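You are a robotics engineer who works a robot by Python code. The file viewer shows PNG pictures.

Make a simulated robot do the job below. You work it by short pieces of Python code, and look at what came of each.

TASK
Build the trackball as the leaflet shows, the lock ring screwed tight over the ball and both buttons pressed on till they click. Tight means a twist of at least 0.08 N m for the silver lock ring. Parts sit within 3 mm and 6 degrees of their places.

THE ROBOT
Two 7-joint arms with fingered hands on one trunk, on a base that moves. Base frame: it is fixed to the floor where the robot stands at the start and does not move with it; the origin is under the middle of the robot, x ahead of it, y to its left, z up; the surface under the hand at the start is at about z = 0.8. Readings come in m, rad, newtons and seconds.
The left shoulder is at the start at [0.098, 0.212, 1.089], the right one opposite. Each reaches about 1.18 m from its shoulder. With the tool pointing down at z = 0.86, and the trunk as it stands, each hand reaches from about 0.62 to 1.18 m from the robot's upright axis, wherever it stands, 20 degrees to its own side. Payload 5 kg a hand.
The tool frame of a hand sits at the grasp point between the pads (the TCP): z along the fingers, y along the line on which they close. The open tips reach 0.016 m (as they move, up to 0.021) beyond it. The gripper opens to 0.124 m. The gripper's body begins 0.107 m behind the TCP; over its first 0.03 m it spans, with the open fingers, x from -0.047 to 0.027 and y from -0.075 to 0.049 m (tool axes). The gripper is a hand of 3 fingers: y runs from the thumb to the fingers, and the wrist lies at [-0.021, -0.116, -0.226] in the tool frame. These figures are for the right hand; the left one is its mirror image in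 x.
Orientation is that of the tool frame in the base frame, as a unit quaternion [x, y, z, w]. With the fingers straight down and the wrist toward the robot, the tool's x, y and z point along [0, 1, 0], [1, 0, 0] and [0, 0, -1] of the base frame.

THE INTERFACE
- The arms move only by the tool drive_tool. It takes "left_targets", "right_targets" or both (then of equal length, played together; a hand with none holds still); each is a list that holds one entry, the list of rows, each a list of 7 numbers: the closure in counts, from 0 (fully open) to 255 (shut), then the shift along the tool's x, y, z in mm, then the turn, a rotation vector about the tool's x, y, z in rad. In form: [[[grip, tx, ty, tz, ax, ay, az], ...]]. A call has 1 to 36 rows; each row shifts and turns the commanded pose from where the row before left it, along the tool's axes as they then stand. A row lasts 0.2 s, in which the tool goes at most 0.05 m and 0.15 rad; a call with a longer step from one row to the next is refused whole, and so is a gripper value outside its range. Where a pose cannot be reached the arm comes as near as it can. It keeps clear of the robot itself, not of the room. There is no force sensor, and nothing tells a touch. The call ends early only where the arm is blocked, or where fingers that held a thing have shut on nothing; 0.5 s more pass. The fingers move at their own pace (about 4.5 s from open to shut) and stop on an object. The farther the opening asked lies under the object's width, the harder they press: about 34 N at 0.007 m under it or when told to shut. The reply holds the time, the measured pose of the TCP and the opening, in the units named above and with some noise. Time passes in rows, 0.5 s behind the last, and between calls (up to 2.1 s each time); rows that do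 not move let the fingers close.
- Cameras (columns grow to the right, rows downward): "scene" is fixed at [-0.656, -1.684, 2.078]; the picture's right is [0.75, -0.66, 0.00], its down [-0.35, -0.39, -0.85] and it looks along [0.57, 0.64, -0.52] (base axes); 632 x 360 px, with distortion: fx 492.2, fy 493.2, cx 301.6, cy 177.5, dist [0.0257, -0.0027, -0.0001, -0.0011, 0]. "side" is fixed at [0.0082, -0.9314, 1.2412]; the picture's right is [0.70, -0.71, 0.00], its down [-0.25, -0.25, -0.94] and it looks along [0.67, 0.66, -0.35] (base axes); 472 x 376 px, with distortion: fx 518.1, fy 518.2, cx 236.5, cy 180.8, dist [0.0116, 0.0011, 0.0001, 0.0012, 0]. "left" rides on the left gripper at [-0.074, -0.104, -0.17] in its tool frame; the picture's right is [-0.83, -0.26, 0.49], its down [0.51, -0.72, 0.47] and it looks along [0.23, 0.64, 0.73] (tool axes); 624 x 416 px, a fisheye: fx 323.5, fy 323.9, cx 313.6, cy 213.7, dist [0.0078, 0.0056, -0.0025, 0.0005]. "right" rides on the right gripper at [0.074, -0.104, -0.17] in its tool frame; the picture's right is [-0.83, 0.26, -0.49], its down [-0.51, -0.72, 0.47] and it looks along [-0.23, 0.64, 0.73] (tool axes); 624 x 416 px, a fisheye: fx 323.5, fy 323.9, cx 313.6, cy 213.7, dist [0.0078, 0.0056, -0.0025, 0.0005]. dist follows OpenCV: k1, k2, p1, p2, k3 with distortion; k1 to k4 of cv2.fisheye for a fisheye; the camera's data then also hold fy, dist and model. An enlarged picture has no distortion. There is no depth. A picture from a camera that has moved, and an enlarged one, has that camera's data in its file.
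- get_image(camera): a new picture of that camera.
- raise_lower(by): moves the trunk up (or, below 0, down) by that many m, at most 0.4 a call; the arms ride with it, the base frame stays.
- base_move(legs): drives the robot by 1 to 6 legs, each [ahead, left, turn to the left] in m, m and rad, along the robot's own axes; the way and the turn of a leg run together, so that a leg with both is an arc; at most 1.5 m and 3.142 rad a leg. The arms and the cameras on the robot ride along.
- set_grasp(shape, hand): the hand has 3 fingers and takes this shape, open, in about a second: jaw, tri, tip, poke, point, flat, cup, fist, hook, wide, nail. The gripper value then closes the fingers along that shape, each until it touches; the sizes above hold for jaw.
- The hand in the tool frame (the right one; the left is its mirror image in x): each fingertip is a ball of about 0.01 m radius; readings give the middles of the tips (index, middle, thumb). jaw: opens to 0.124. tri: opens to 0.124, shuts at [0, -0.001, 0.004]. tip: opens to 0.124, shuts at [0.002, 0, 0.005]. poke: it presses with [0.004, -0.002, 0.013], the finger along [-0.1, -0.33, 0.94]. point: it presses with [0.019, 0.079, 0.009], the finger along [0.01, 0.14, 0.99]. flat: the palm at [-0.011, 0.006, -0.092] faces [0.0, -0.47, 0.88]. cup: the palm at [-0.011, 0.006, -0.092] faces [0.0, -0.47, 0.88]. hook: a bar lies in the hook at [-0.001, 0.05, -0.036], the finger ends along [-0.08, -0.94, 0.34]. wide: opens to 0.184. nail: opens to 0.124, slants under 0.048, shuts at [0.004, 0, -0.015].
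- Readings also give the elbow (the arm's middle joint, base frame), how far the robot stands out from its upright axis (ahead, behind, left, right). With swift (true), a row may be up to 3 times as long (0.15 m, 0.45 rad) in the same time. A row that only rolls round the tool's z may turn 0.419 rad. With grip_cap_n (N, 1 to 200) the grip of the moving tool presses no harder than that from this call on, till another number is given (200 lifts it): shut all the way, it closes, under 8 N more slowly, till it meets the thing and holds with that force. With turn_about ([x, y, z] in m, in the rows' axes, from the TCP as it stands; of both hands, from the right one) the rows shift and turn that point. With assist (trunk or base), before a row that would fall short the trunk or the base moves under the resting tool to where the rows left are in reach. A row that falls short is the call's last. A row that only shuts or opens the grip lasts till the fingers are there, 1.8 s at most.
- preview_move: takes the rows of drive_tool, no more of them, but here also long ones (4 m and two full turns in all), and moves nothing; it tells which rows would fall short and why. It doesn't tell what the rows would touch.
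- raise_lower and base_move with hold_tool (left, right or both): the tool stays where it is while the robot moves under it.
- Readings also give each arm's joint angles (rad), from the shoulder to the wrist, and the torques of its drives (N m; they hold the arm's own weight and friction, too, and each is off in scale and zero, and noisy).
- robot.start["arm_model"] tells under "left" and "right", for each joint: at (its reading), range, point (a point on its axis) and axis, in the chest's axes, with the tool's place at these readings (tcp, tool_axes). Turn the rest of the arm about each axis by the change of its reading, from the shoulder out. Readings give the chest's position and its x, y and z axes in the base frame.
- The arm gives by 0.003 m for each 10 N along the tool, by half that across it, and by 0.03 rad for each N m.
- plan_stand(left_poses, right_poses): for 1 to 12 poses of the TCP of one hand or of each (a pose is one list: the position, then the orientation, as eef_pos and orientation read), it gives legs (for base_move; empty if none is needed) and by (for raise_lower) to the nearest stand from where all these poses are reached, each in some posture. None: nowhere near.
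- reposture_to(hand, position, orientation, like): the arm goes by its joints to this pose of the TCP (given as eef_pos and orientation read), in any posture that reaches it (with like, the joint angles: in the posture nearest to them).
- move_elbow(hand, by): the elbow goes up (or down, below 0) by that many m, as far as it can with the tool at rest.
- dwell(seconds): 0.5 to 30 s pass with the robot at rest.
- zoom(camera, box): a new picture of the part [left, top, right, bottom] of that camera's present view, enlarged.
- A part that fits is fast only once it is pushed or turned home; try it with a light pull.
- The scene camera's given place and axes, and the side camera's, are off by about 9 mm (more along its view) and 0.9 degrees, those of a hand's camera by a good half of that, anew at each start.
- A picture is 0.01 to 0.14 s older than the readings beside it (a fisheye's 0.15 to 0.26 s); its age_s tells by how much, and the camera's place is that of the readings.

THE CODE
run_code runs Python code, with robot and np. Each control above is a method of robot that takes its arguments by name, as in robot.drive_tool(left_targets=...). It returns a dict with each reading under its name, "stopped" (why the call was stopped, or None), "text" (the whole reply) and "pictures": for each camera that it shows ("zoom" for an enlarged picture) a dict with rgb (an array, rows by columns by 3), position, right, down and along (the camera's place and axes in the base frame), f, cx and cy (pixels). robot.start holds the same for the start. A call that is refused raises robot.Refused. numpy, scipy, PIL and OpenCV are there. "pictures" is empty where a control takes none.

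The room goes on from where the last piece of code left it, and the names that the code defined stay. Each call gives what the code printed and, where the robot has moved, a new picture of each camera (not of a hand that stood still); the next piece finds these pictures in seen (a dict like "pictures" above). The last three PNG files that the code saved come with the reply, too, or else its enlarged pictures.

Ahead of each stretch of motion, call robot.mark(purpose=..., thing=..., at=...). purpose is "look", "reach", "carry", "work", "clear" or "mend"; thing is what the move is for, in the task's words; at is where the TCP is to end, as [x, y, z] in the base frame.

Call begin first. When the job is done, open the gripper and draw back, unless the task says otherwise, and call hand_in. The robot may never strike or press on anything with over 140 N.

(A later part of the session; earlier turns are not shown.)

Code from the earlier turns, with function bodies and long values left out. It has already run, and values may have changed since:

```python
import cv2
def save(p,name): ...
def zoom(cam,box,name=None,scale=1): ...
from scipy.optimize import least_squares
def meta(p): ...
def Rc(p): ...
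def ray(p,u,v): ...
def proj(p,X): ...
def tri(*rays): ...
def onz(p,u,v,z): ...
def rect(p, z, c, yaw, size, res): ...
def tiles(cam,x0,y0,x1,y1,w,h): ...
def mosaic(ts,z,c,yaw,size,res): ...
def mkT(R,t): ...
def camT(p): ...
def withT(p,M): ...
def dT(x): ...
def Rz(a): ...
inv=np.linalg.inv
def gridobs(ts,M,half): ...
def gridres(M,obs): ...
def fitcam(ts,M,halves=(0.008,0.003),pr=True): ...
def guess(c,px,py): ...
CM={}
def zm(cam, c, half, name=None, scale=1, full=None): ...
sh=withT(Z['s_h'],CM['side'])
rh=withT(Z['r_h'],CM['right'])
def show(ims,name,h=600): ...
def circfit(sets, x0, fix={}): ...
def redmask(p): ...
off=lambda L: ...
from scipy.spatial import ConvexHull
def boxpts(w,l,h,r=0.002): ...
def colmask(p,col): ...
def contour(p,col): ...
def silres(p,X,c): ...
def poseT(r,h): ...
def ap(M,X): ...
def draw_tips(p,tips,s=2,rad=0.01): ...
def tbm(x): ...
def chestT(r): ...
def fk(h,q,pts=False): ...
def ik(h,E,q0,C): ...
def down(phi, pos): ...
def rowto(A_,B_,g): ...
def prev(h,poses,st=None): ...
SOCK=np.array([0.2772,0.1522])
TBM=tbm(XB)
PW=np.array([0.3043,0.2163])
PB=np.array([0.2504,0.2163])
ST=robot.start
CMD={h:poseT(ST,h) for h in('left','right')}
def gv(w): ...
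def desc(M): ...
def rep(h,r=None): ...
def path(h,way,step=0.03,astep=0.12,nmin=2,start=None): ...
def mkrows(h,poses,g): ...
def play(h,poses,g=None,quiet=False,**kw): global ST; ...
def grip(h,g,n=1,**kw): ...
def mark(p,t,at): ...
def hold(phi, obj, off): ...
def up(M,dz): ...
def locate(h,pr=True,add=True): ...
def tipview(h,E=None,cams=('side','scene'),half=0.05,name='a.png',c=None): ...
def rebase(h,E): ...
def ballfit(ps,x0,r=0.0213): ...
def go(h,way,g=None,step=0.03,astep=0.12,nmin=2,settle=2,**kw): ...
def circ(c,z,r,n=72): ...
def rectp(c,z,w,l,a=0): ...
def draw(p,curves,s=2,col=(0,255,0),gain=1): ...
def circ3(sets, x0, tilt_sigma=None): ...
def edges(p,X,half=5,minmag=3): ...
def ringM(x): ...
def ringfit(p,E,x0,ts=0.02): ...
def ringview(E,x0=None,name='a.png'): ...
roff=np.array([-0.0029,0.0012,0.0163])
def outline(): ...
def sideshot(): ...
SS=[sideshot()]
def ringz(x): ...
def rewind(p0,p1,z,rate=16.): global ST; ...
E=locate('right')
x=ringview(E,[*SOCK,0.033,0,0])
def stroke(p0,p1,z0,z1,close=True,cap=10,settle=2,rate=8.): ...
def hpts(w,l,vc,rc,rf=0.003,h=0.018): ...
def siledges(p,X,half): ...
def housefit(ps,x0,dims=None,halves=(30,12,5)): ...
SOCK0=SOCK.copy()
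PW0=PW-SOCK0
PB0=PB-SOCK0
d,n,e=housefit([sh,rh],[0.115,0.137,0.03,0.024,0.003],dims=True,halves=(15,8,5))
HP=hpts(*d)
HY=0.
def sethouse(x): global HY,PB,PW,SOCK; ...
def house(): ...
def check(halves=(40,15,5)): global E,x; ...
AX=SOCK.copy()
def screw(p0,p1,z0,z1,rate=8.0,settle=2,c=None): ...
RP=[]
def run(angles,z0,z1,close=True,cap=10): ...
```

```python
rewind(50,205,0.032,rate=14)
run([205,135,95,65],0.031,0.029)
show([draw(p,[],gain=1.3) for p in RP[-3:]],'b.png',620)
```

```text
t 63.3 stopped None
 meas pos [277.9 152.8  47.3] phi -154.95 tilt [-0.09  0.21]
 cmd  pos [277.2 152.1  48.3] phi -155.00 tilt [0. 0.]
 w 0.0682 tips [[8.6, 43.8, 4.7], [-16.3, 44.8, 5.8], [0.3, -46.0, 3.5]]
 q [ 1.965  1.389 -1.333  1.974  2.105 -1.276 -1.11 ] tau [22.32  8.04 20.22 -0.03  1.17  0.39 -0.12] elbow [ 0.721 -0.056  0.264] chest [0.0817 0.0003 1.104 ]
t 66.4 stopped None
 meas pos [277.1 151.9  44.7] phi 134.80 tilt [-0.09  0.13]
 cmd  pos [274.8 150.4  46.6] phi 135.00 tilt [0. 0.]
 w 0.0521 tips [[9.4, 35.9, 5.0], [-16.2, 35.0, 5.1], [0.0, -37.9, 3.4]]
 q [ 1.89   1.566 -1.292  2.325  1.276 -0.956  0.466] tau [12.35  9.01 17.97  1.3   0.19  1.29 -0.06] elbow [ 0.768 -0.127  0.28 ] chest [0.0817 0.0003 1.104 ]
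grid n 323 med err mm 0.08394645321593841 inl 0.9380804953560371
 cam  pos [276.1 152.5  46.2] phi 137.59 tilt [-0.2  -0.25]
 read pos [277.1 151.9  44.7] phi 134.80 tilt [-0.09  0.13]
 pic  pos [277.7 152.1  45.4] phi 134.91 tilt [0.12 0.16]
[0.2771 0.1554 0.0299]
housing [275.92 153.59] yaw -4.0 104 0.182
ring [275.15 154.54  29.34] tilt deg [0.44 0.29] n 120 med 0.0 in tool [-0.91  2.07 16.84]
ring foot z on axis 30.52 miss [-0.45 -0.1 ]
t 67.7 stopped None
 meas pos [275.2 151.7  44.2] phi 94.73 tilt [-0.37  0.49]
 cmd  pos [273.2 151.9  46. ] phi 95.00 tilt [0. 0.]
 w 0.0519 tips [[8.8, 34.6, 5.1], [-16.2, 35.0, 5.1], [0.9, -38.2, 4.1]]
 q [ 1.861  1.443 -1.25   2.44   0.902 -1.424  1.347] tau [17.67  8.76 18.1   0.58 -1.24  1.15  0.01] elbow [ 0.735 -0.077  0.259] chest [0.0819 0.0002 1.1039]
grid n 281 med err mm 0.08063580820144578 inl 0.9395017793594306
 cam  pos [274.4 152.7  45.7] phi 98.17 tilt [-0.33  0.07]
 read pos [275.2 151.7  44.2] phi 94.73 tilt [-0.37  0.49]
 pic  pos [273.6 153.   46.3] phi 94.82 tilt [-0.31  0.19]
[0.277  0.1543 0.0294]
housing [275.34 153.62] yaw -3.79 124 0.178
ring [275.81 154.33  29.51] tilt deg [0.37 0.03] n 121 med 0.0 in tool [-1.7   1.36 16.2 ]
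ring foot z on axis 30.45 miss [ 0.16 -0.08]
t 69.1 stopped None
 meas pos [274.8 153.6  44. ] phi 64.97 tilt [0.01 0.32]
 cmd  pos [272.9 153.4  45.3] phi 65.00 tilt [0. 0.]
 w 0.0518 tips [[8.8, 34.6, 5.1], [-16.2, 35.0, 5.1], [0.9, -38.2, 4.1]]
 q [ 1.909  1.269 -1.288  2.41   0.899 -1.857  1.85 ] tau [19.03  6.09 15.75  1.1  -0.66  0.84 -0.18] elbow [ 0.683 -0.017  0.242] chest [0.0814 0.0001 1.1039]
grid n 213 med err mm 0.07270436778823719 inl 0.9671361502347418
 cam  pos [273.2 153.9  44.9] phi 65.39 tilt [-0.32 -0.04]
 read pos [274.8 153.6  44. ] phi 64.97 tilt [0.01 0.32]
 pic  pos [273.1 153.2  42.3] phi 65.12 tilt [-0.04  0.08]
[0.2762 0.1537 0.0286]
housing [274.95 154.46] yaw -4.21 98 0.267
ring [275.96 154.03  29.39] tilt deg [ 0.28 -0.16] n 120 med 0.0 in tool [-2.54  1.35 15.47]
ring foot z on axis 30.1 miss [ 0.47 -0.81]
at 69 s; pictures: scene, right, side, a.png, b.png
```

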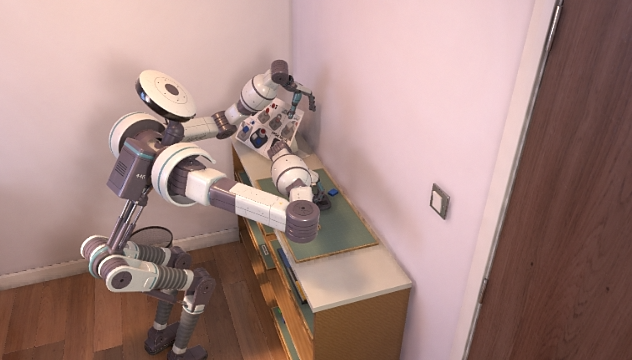

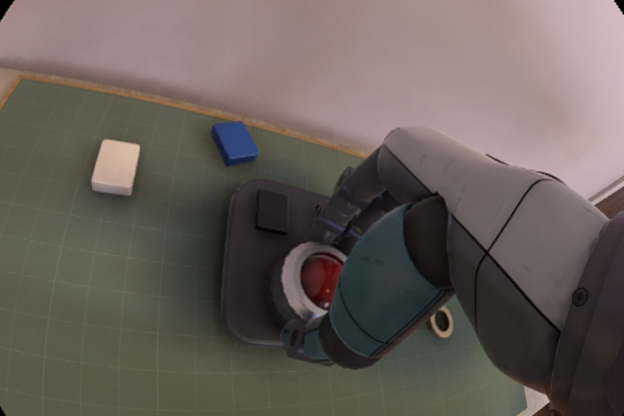

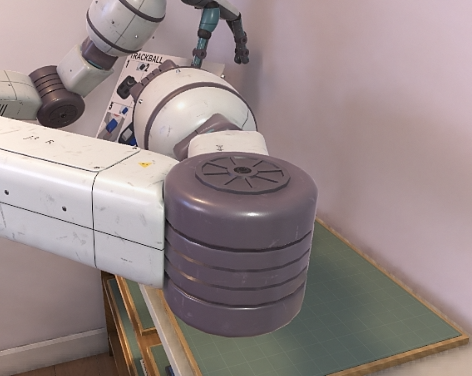

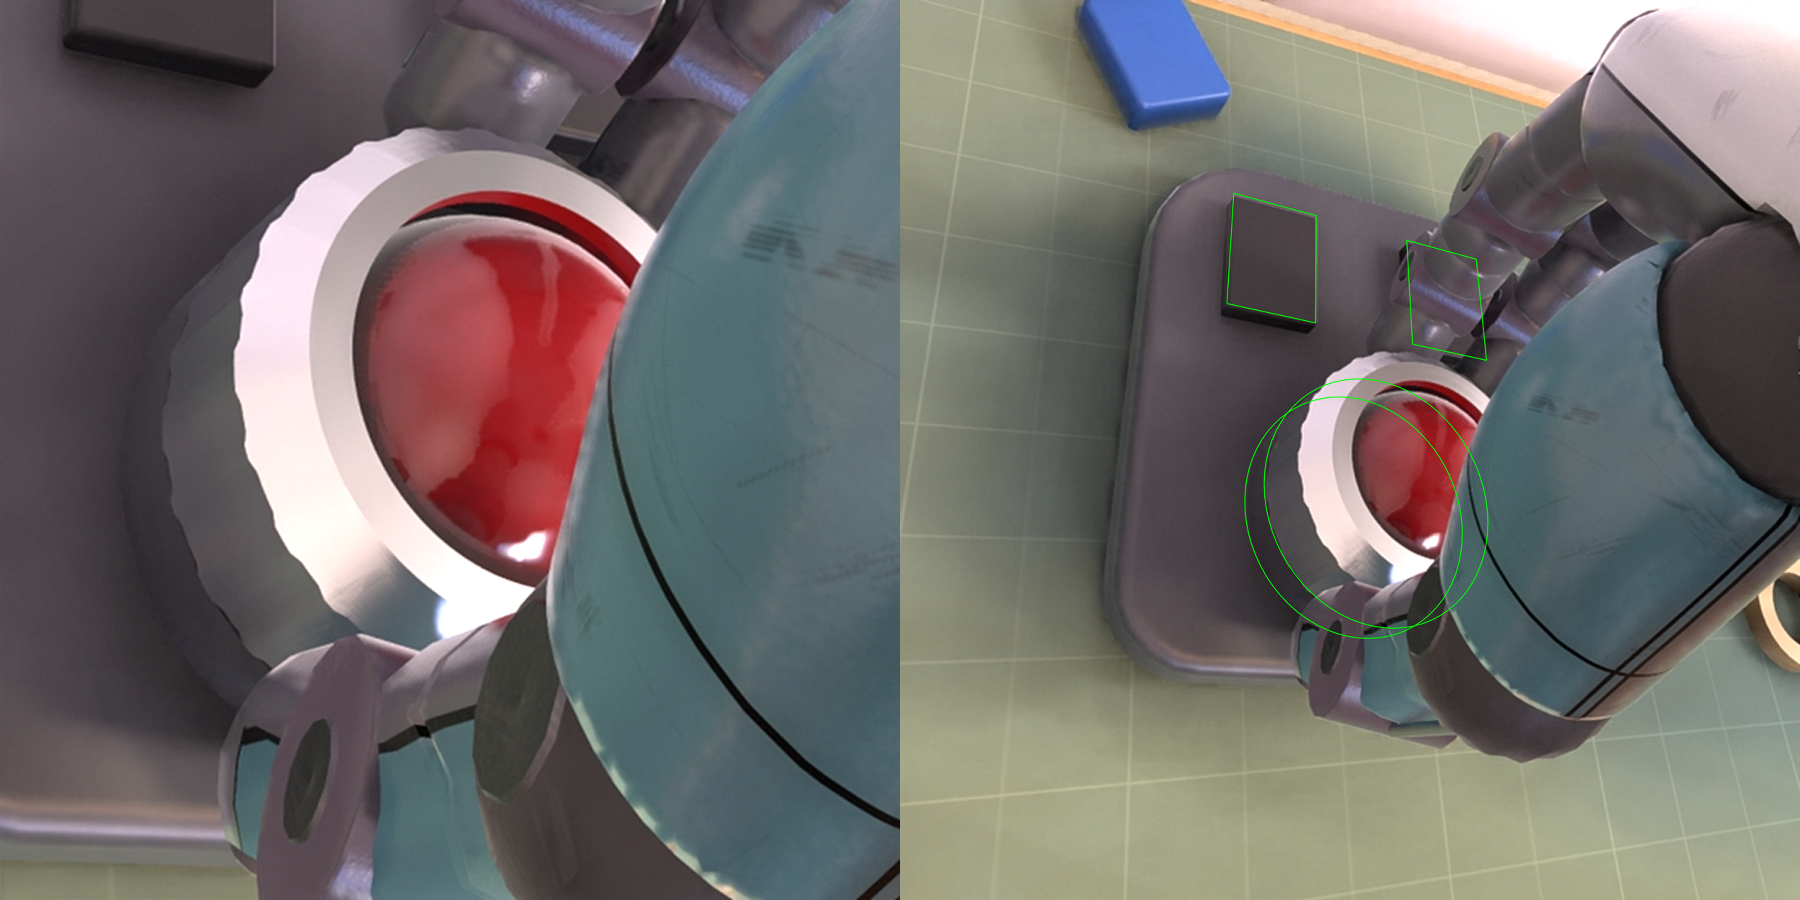

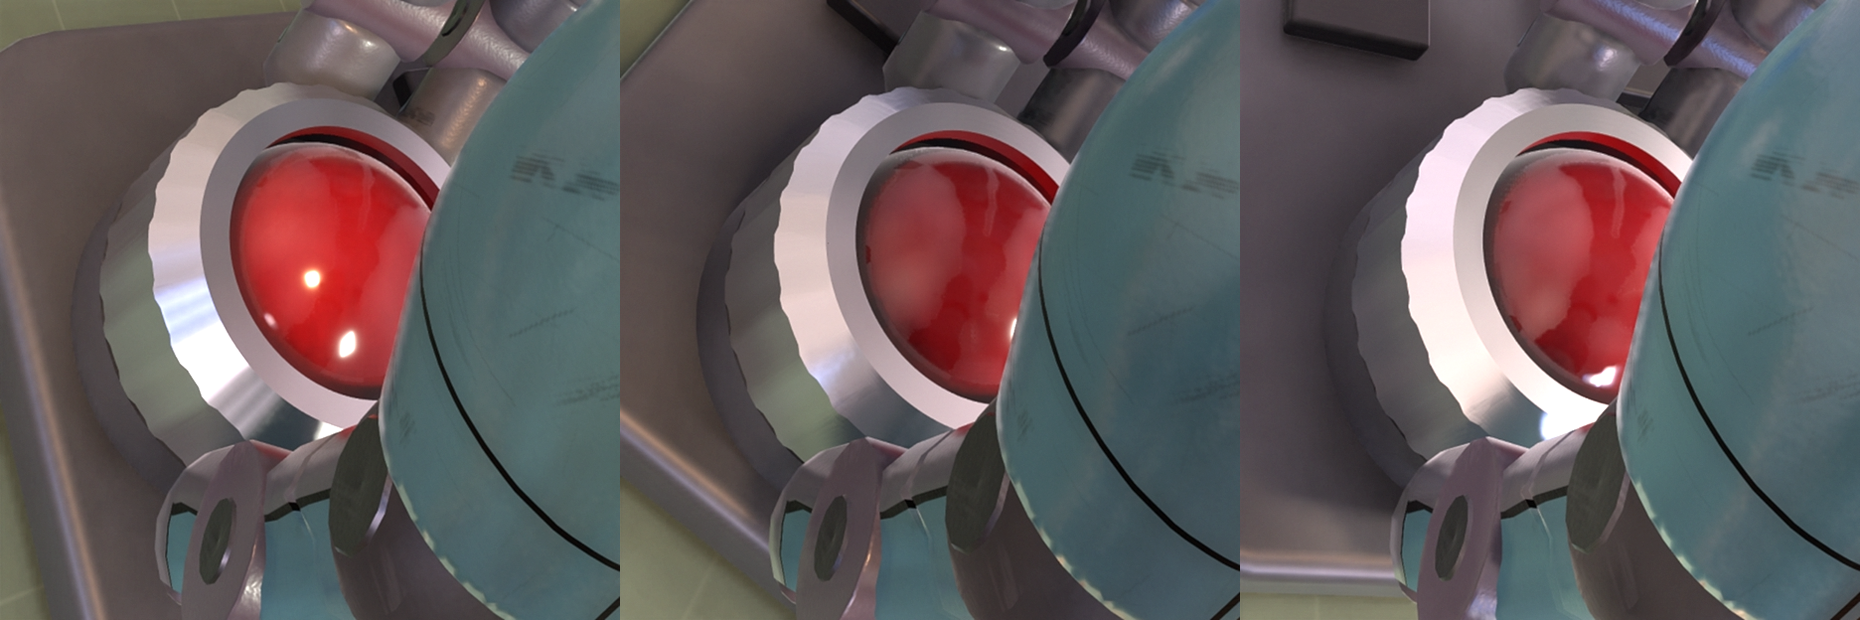

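```python
def ribs(p,x,E):
    y=E[:3,1]; ph=np.arctan2(y[1],y[0]); th=ph+np.radians(np.linspace(15,135,240))
    M=ringM(x); X=ap(M,np.stack([0.0303*np.cos(th),0.0303*np.sin(th),0*th+0.018],1)); Mi=inv(M); R=[]
    for u,v in edges(p,X,7):
        o,d=ray(p,u,v); o=ap(Mi,o); d=Mi[:3,:3]@d; Y=o+d*(0.018-o[2])/d[2]; R.append((np.arctan2(Y[1],Y[0]),np.hypot(*Y[:2])))
    a,r=np.array(R).T; a=np.unwrap(a); best=None
    for N in range(16,40):
        B=np.stack([np.ones_like(a),np.cos(a),np.sin(a),np.cos(N*a),np.sin(N*a)],1); c=np.linalg.lstsq(B,r,rcond=None)[0]; am=np.hypot(*c[3:])
        if best is None or am>best[0]: best=(am,N,np.degrees(np.arctan2(c[4],c[3]))/N)
    am,N,phs=best; print('ribs',N,'amp',round(am*1e3,2),'phase mat',round(phs%(360/N),2),'in hand',round((phs-np.degrees(ph))%(360/N),2),'on housing',round((phs-np.degrees(HY))%(360/N),2))
ribs(RP[-1],x,E)
for a0,a1,z0,z1 in [(65,47,0.028,0.027),(47,36,0.027,0.027)]:
    y0=HY
    stroke(a0,a1,z0,z1,close=False,settle=0,rate=6); RP.append(check()); ribs(RP[-1],x,E)
    if abs(HY-y0)>np.radians(2.5): break
```

```text
ribs 24 amp 0.27 phase mat 13.83 in hand 8.44 on housing 3.04
t 70.2 stopped None
 meas pos [274.8 153.7  42.2] phi 46.89 tilt [-0.1   0.35]
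 cmd  pos [273.1 154.4  43.3] phi 47.00 tilt [0. 0.]
 w 0.0516 tips [[9.1, 34.5, 4.8], [-16.2, 35.0, 5.1], [0.9, -38.2, 4.1]]
 q [ 2.061  1.187 -1.45   2.353  1.012 -2.018  2.19 ] tau [22.79  5.59 17.19 -1.29 -1.25 -0.5  -0.11] elbow [0.652 0.015 0.254] chest [0.0815 0.0008 1.1027]
grid n 186 med err mm 0.07334752989996557 inl 0.9838709677419355
 cam  pos [273.2 155.2  43.6] phi 47.78 tilt [-0.54  0.17]
 read pos [274.8 153.7  42.2] phi 46.89 tilt [-0.1   0.35]
 pic  pos [273.8 155.7  42. ] phi 46.93 tilt [-0.15  0.26]
[0.276  0.1542 0.0272]
housing [274.78 154.19] yaw -3.83 99 0.24
ring [275.91 153.88  29.39] tilt deg [ 0.25 -0.16] n 115 med 0.0 in tool [-3.05  0.87 14.13]
ring foot z on axis 30.65 miss [ 0.13 -0.62]
ribs 24 amp 0.27 phase mat 12.55 in hand 9.77 on housing 1.38
t 71.0 stopped None
 meas pos [274.7 155.4  42.9] phi 36.20 tilt [-0.33  0.34]
 cmd  pos [273.3 154.9  43.3] phi 36.00 tilt [0. 0.]
 w 0.0516 tips [[9.1, 34.5, 4.8], [-16.2, 35.0, 5.1], [0.9, -38.2, 4.1]]
 q [ 2.278  1.14  -1.707  2.306  1.141 -2.007  2.424] tau [24.9  -0.51 17.36 -1.97 -1.   -0.78 -0.09] elbow [0.634 0.028 0.3  ] chest [ 0.0801 -0.0003  1.1068]
grid n 167 med err mm 0.07746172852685085 inl 0.9940119760479041
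 cam  pos [272.5 156.2  43.1] phi 37.39 tilt [-0.41  0.3 ]
 read pos [274.7 155.4  42.9] phi 36.20 tilt [-0.33  0.34]
 pic  pos [272.  157.2  42.2] phi 36.45 tilt [-0.35  0.22]
[0.2751 0.1547 0.0267]
housing [274.14 154.17] yaw -4.43 100 0.432
ring [275.53 154.15  29.09] tilt deg [ 0.35 -0.27] n 119 med 0.0 in tool [-3.64  1.21 13.92]
ring foot z on axis 30.76 miss [ 0.01 -0.21]
ribs 24 amp 0.26 phase mat 3.63 in hand 11.24 on housing 8.06
at 71 s; pictures: scene, right, side, a.png
```

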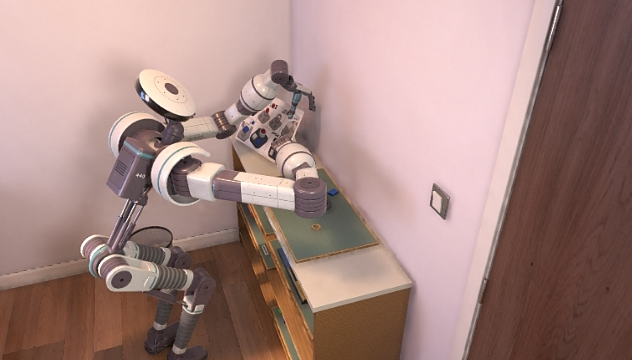

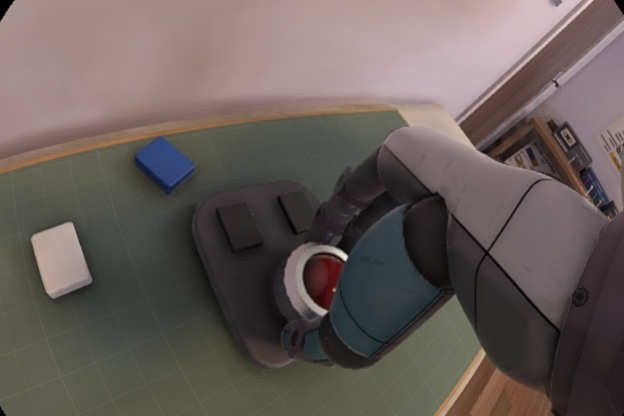

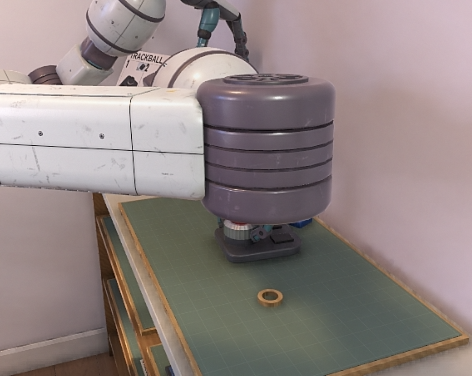

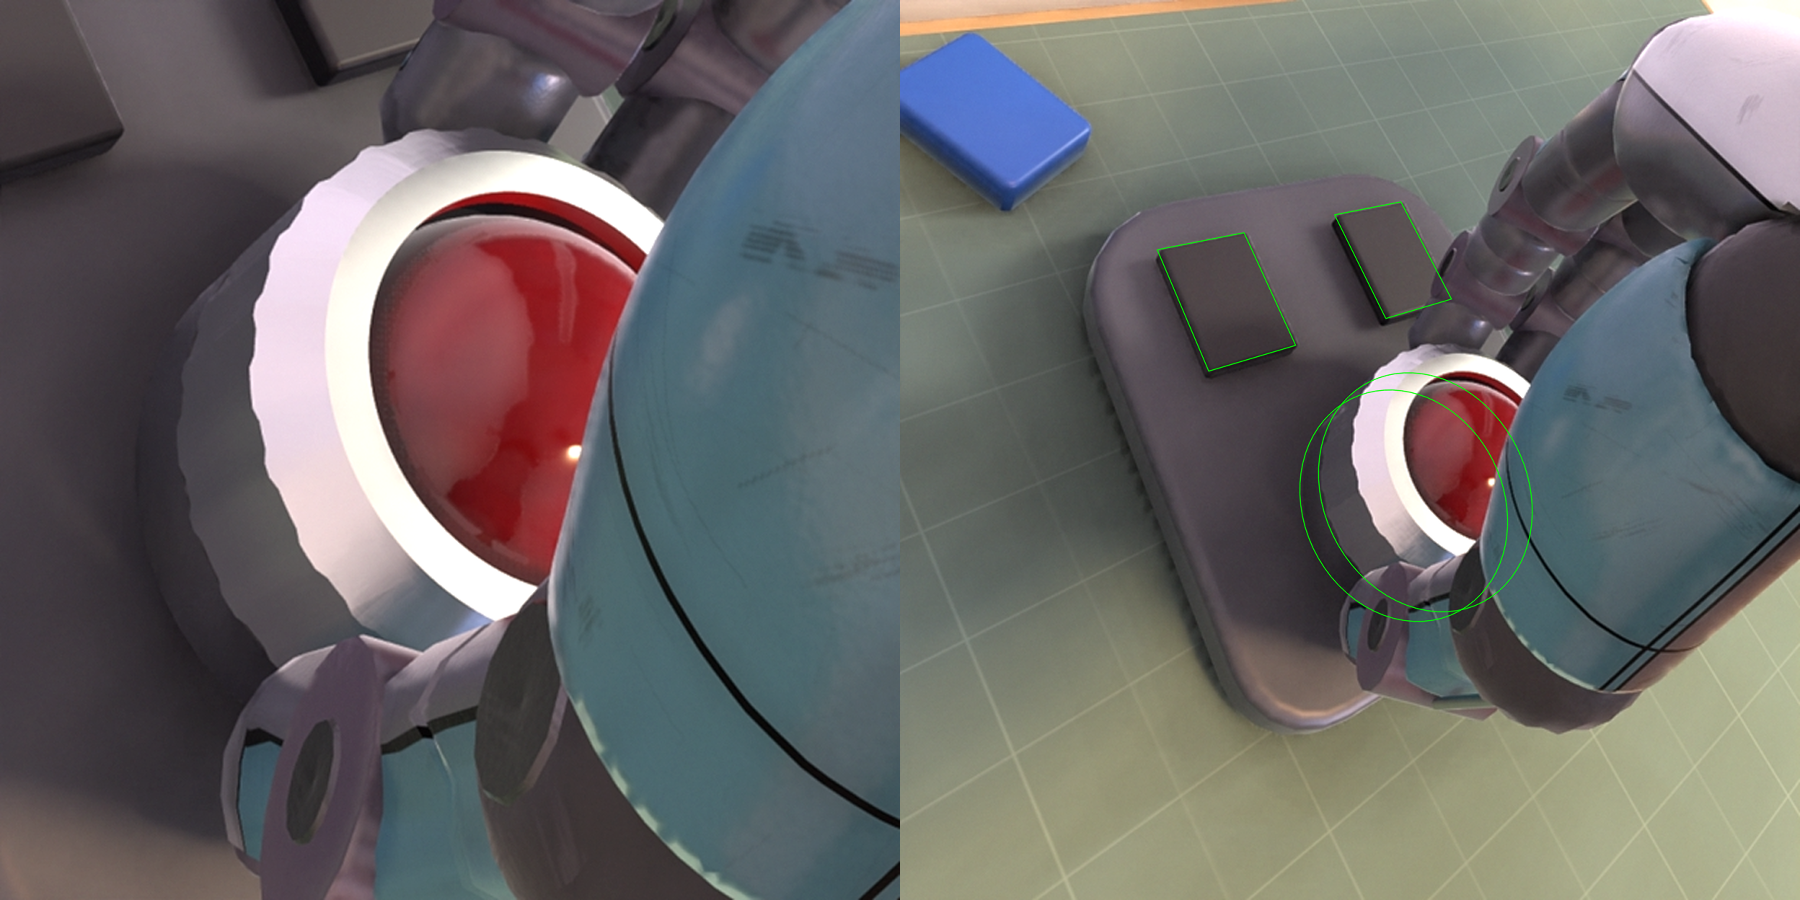

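```python
SS.append(sideshot())
stroke(36,25,0.027,0.0265,close=False,settle=1,rate=6); RP.append(check()); ribs(RP[-1],x,E)
SS.append(sideshot())
show([draw(p,house()[3:],gain=1.3) for p in (SS[-2],SS[-1])],'c.png',752)
```

```text
t 72.0 stopped None
 meas pos [275.4 154.6  43.1] phi 24.94 tilt [-0.24  0.27]
 cmd  pos [273.7 155.4  42.8] phi 25.00 tilt [0. 0.]
 w 0.0519 tips [[9.1, 34.5, 4.8], [-15.1, 35.1, 4.8], [0.9, -38.2, 4.1]]
 q [ 2.407  1.087 -1.848  2.251  1.288 -2.012  2.634] tau [25.32 -3.25 17.21 -1.14 -0.37 -0.82 -0.18] elbow [0.618 0.043 0.328] chest [0.0807 0.0007 1.1058]
grid n 179 med err mm 0.09401225566302296 inl 0.9832402234636871
 cam  pos [273.5 156.5  42.8] phi 25.46 tilt [-0.38  0.02]
 read pos [275.4 154.6  43.1] phi 24.94 tilt [-0.24  0.27]
 pic  pos [273.1 156.6  41.5] phi 25.21 tilt [-0.32  0.13]
[0.2757 0.1544 0.0265]
housing [275.12 153.78] yaw -3.68 108 0.643
ring [275.79 154.02  28.78] tilt deg [ 0.29 -0.45] n 117 med 0.0 in tool [-3.25  1.08 13.98]
ring foot z on axis 29.38 miss [0.04 0.2 ]
ribs 24 amp 0.26 phase mat 7.14 in hand 11.68 on housing 10.82
at 72 s; pictures: scene, right, side, a.png, c.png
```

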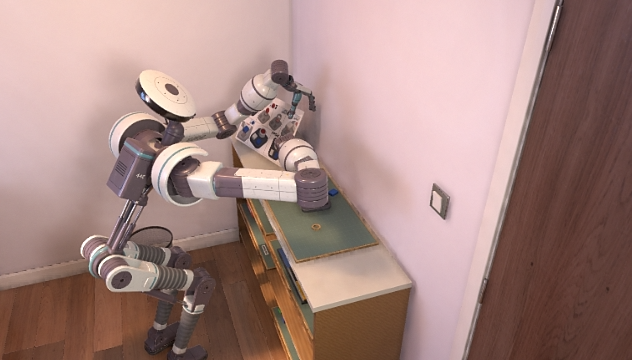

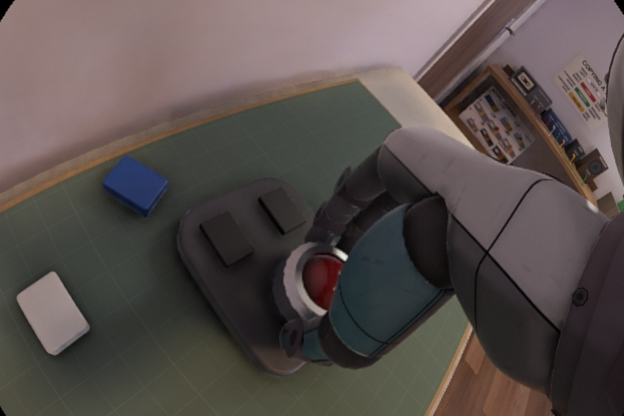

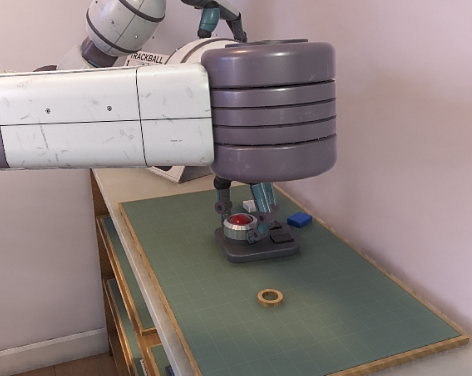

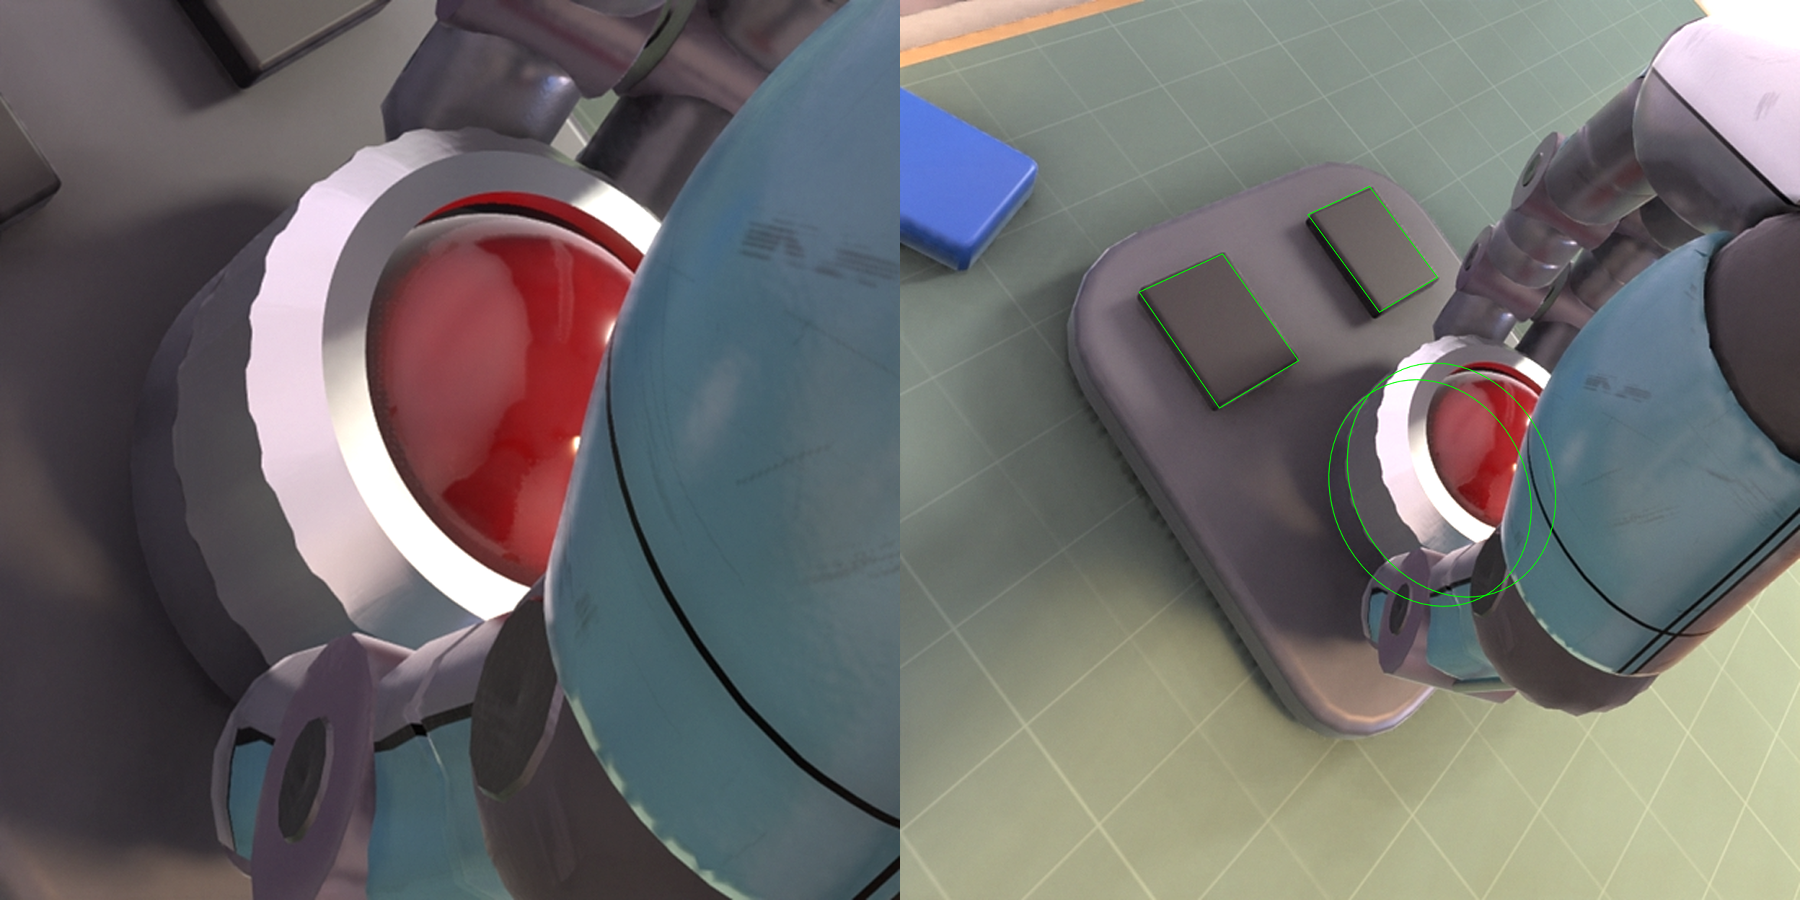

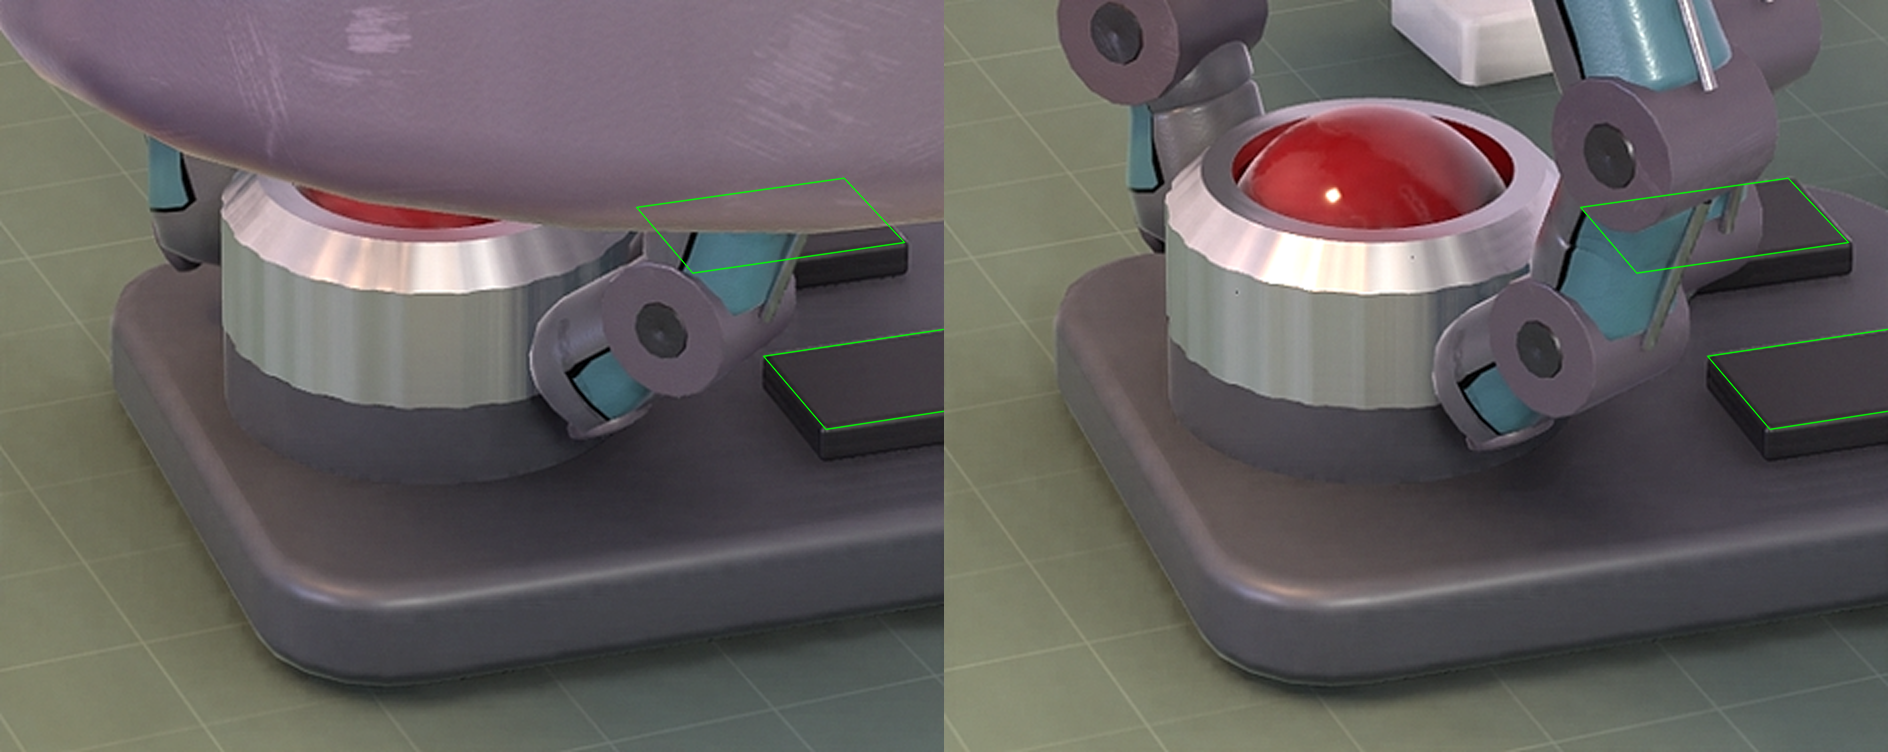

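```python
print(ST.get("right joints allow a turn about the tool's z of"))
stroke(25,8,0.0265,0.026,close=False,settle=1,rate=6); RP.append(check()); ribs(RP[-1],x,E)
SS.append(sideshot())
show([draw(p,house()[3:],gain=1.3) for p in (SS[-2],SS[-1])],'c.png',752)
print(ST.get("right joints allow a turn about the tool's z of"))
```

```text
[0.349, -5.411]
t 73.1 stopped None
 meas pos [277.5 156.6  41.4] phi 8.06 tilt [0.13 0.39]
 cmd  pos [274.4 156.   42.3] phi 8.00 tilt [0. 0.]
 w 0.0514 tips [[9.1, 34.5, 4.8], [-15.1, 35.1, 4.8], [1.2, -37.9, 4.5]]
 q [ 2.484  1.028 -1.943  2.164  1.48  -2.018  2.916] tau [27.22 -4.15 17.18 -2.39  0.13 -1.5  -0.19] elbow [0.595 0.051 0.346] chest [ 0.0826 -0.0003  1.104 ]
grid n 211 med err mm 0.0883150111862796 inl 0.943127962085308
 cam  pos [273.8 158.1  41.5] phi 8.50 tilt [-0.25  0.04]
 read pos [277.5 156.6  41.4] phi 8.06 tilt [0.13 0.39]
 pic  pos [274.3 158.9  41.6] phi 8.12 tilt [-0.05  0.33]
[0.2754 0.1554 0.0252]
housing [275.2  152.69] yaw -5.83 107 0.623
ring [275.72 152.87  28.76] tilt deg [ 0.2  -0.42] n 113 med 0.0 in tool [-5.46  1.15 12.71]
ring foot z on axis 29.08 miss [0.12 0.22]
ribs 24 amp 0.26 phase mat 3.13 in hand 9.63 on housing 8.96
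[0.0, -5.76]
at 73 s; pictures: scene, right, side, a.png, c.png
```

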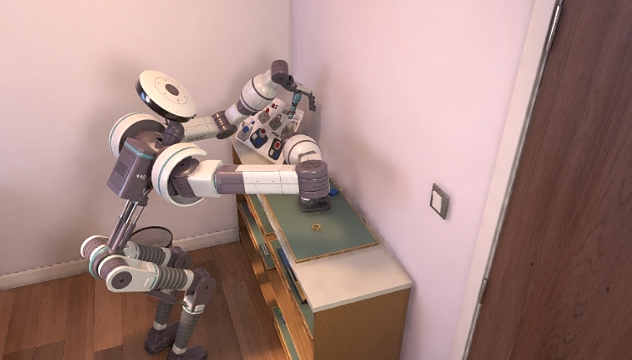

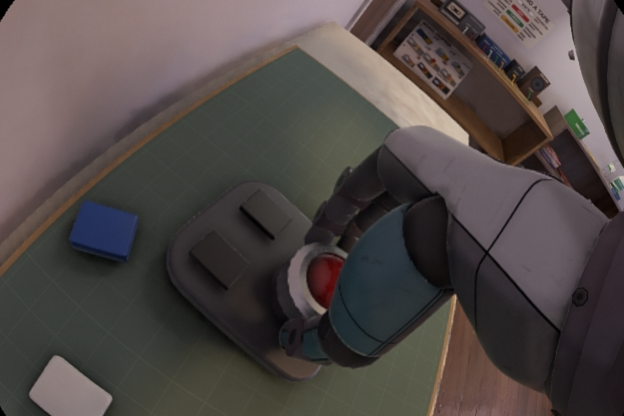

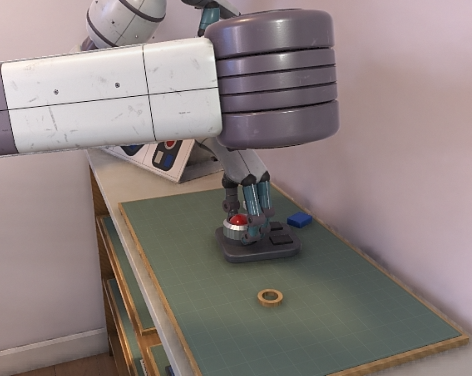

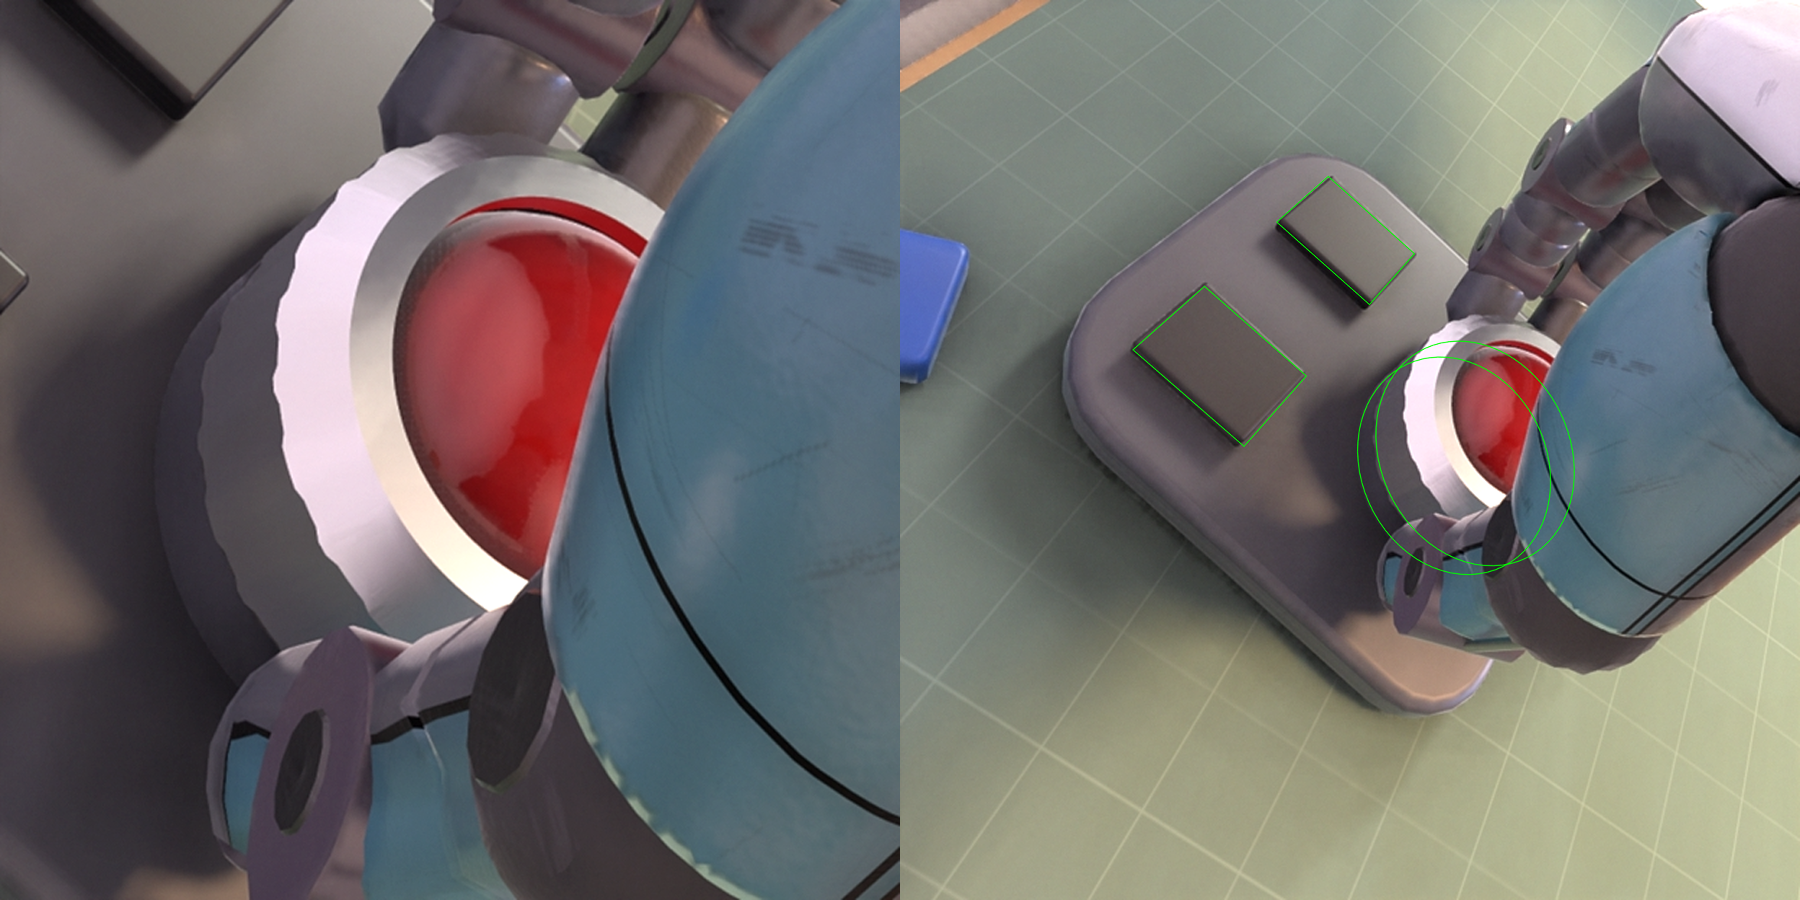

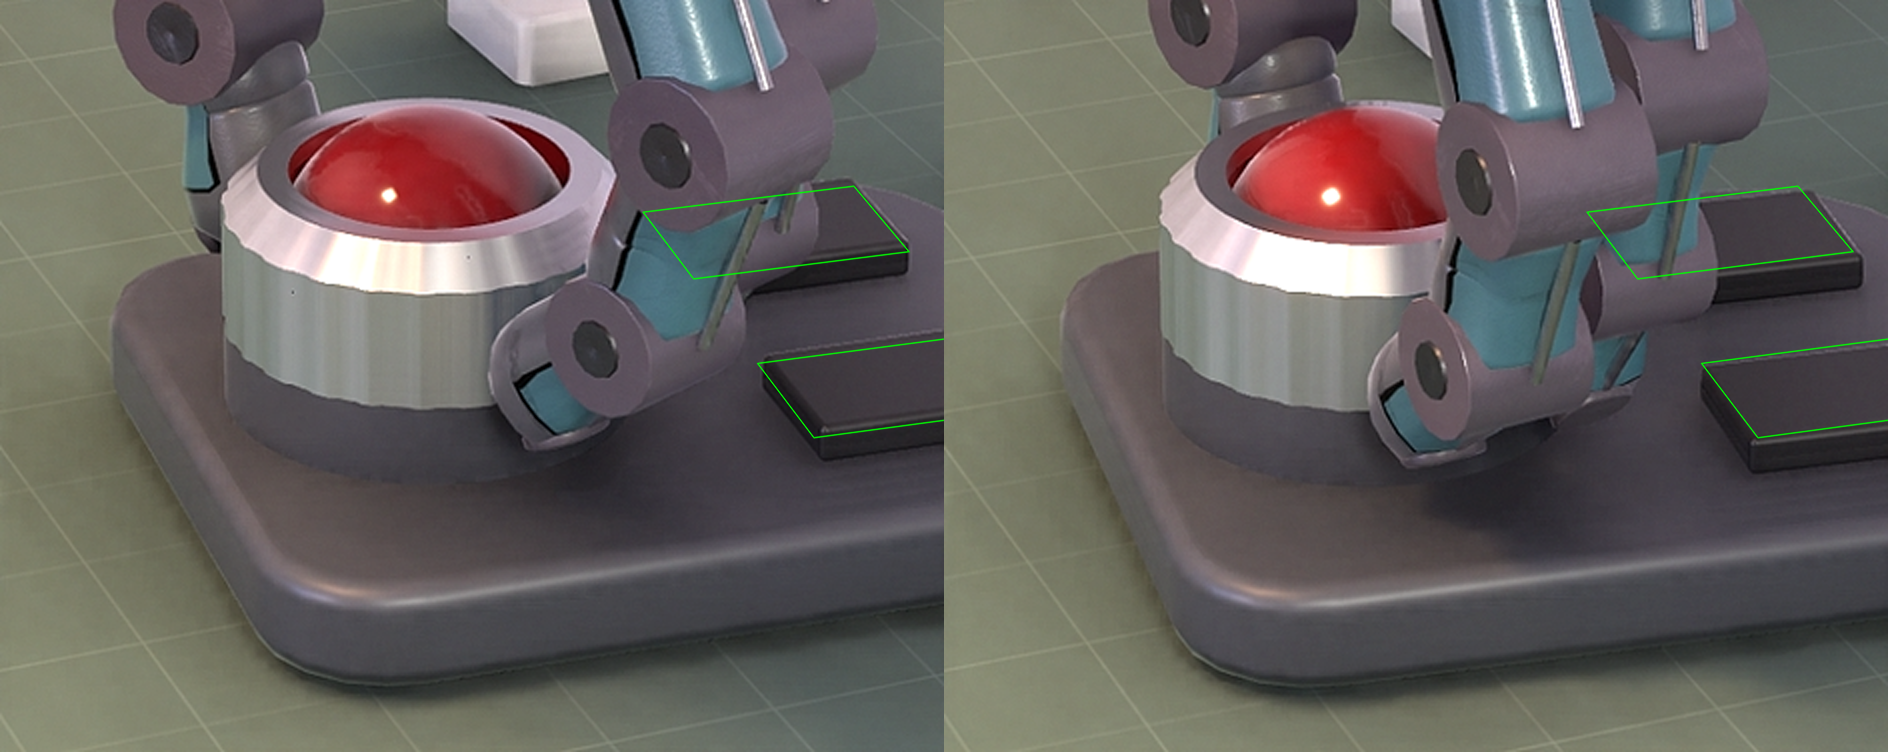

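```python
AX=np.array([0.2752,0.1524])
mark('work','silver lock ring',hold(125,[*AX,0.032],roff)[:3,3])
# let go, and rise while winding back
cur=inv(TBM)@CMD['right']
P=path('right',[hold(25,[*AX,0.031],roff),hold(75,[*AX,0.0325],roff),hold(125,[*AX,0.0325],roff)],astep=0.145)
play('right',[cur]+P+[P[-1]]*2,gv(0.070))
RP.append(check()); ribs(RP[-1],x,E); SS.append(sideshot())
tau0=np.array(ST['right_joint torques']); E0=E.copy()
```

```text
t 78.0 stopped None
 meas pos [274.8 150.   47.2] phi 124.80 tilt [-0.19  0.17]
 cmd  pos [273.5 149.8  48.8] phi 125.00 tilt [0. 0.]
 w 0.0703 tips [[9.6, 44.9, 4.7], [-14.7, 44.0, 4.2], [-0.5, -45.8, 4.7]]
 q [ 2.569  1.55  -1.974  2.372  1.136 -1.031  0.737] tau [14.71 -8.42 18.67 -0.79 -0.54  1.13 -0.15] elbow [ 0.761 -0.118  0.287] chest [0.0807 0.0004 1.106 ]
grid n 337 med err mm 0.07816778608932262 inl 0.9406528189910979
 cam  pos [274.6 150.4  48. ] phi 124.71 tilt [0.22 0.09]
 read pos [274.8 150.   47.2] phi 124.80 tilt [-0.19  0.17]
 pic  pos [274.1 150.8  46.9] phi 124.82 tilt [0.09 0.13]
[0.2764 0.1531 0.0317]
housing [274.03 152.94] yaw -7.98 100 0.16
ring [275.05 153.73  28.83] tilt deg [0.44 0.19] n 122 med 0.0 in tool [-2.15  2.47 19.13]
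ring foot z on axis 29.64 miss [ 1.09 -0.02]
ribs 24 amp 0.26 phase mat 1.85 in hand 12.14 on housing 9.83
at 78 s; pictures: scene, right, side, a.png
```

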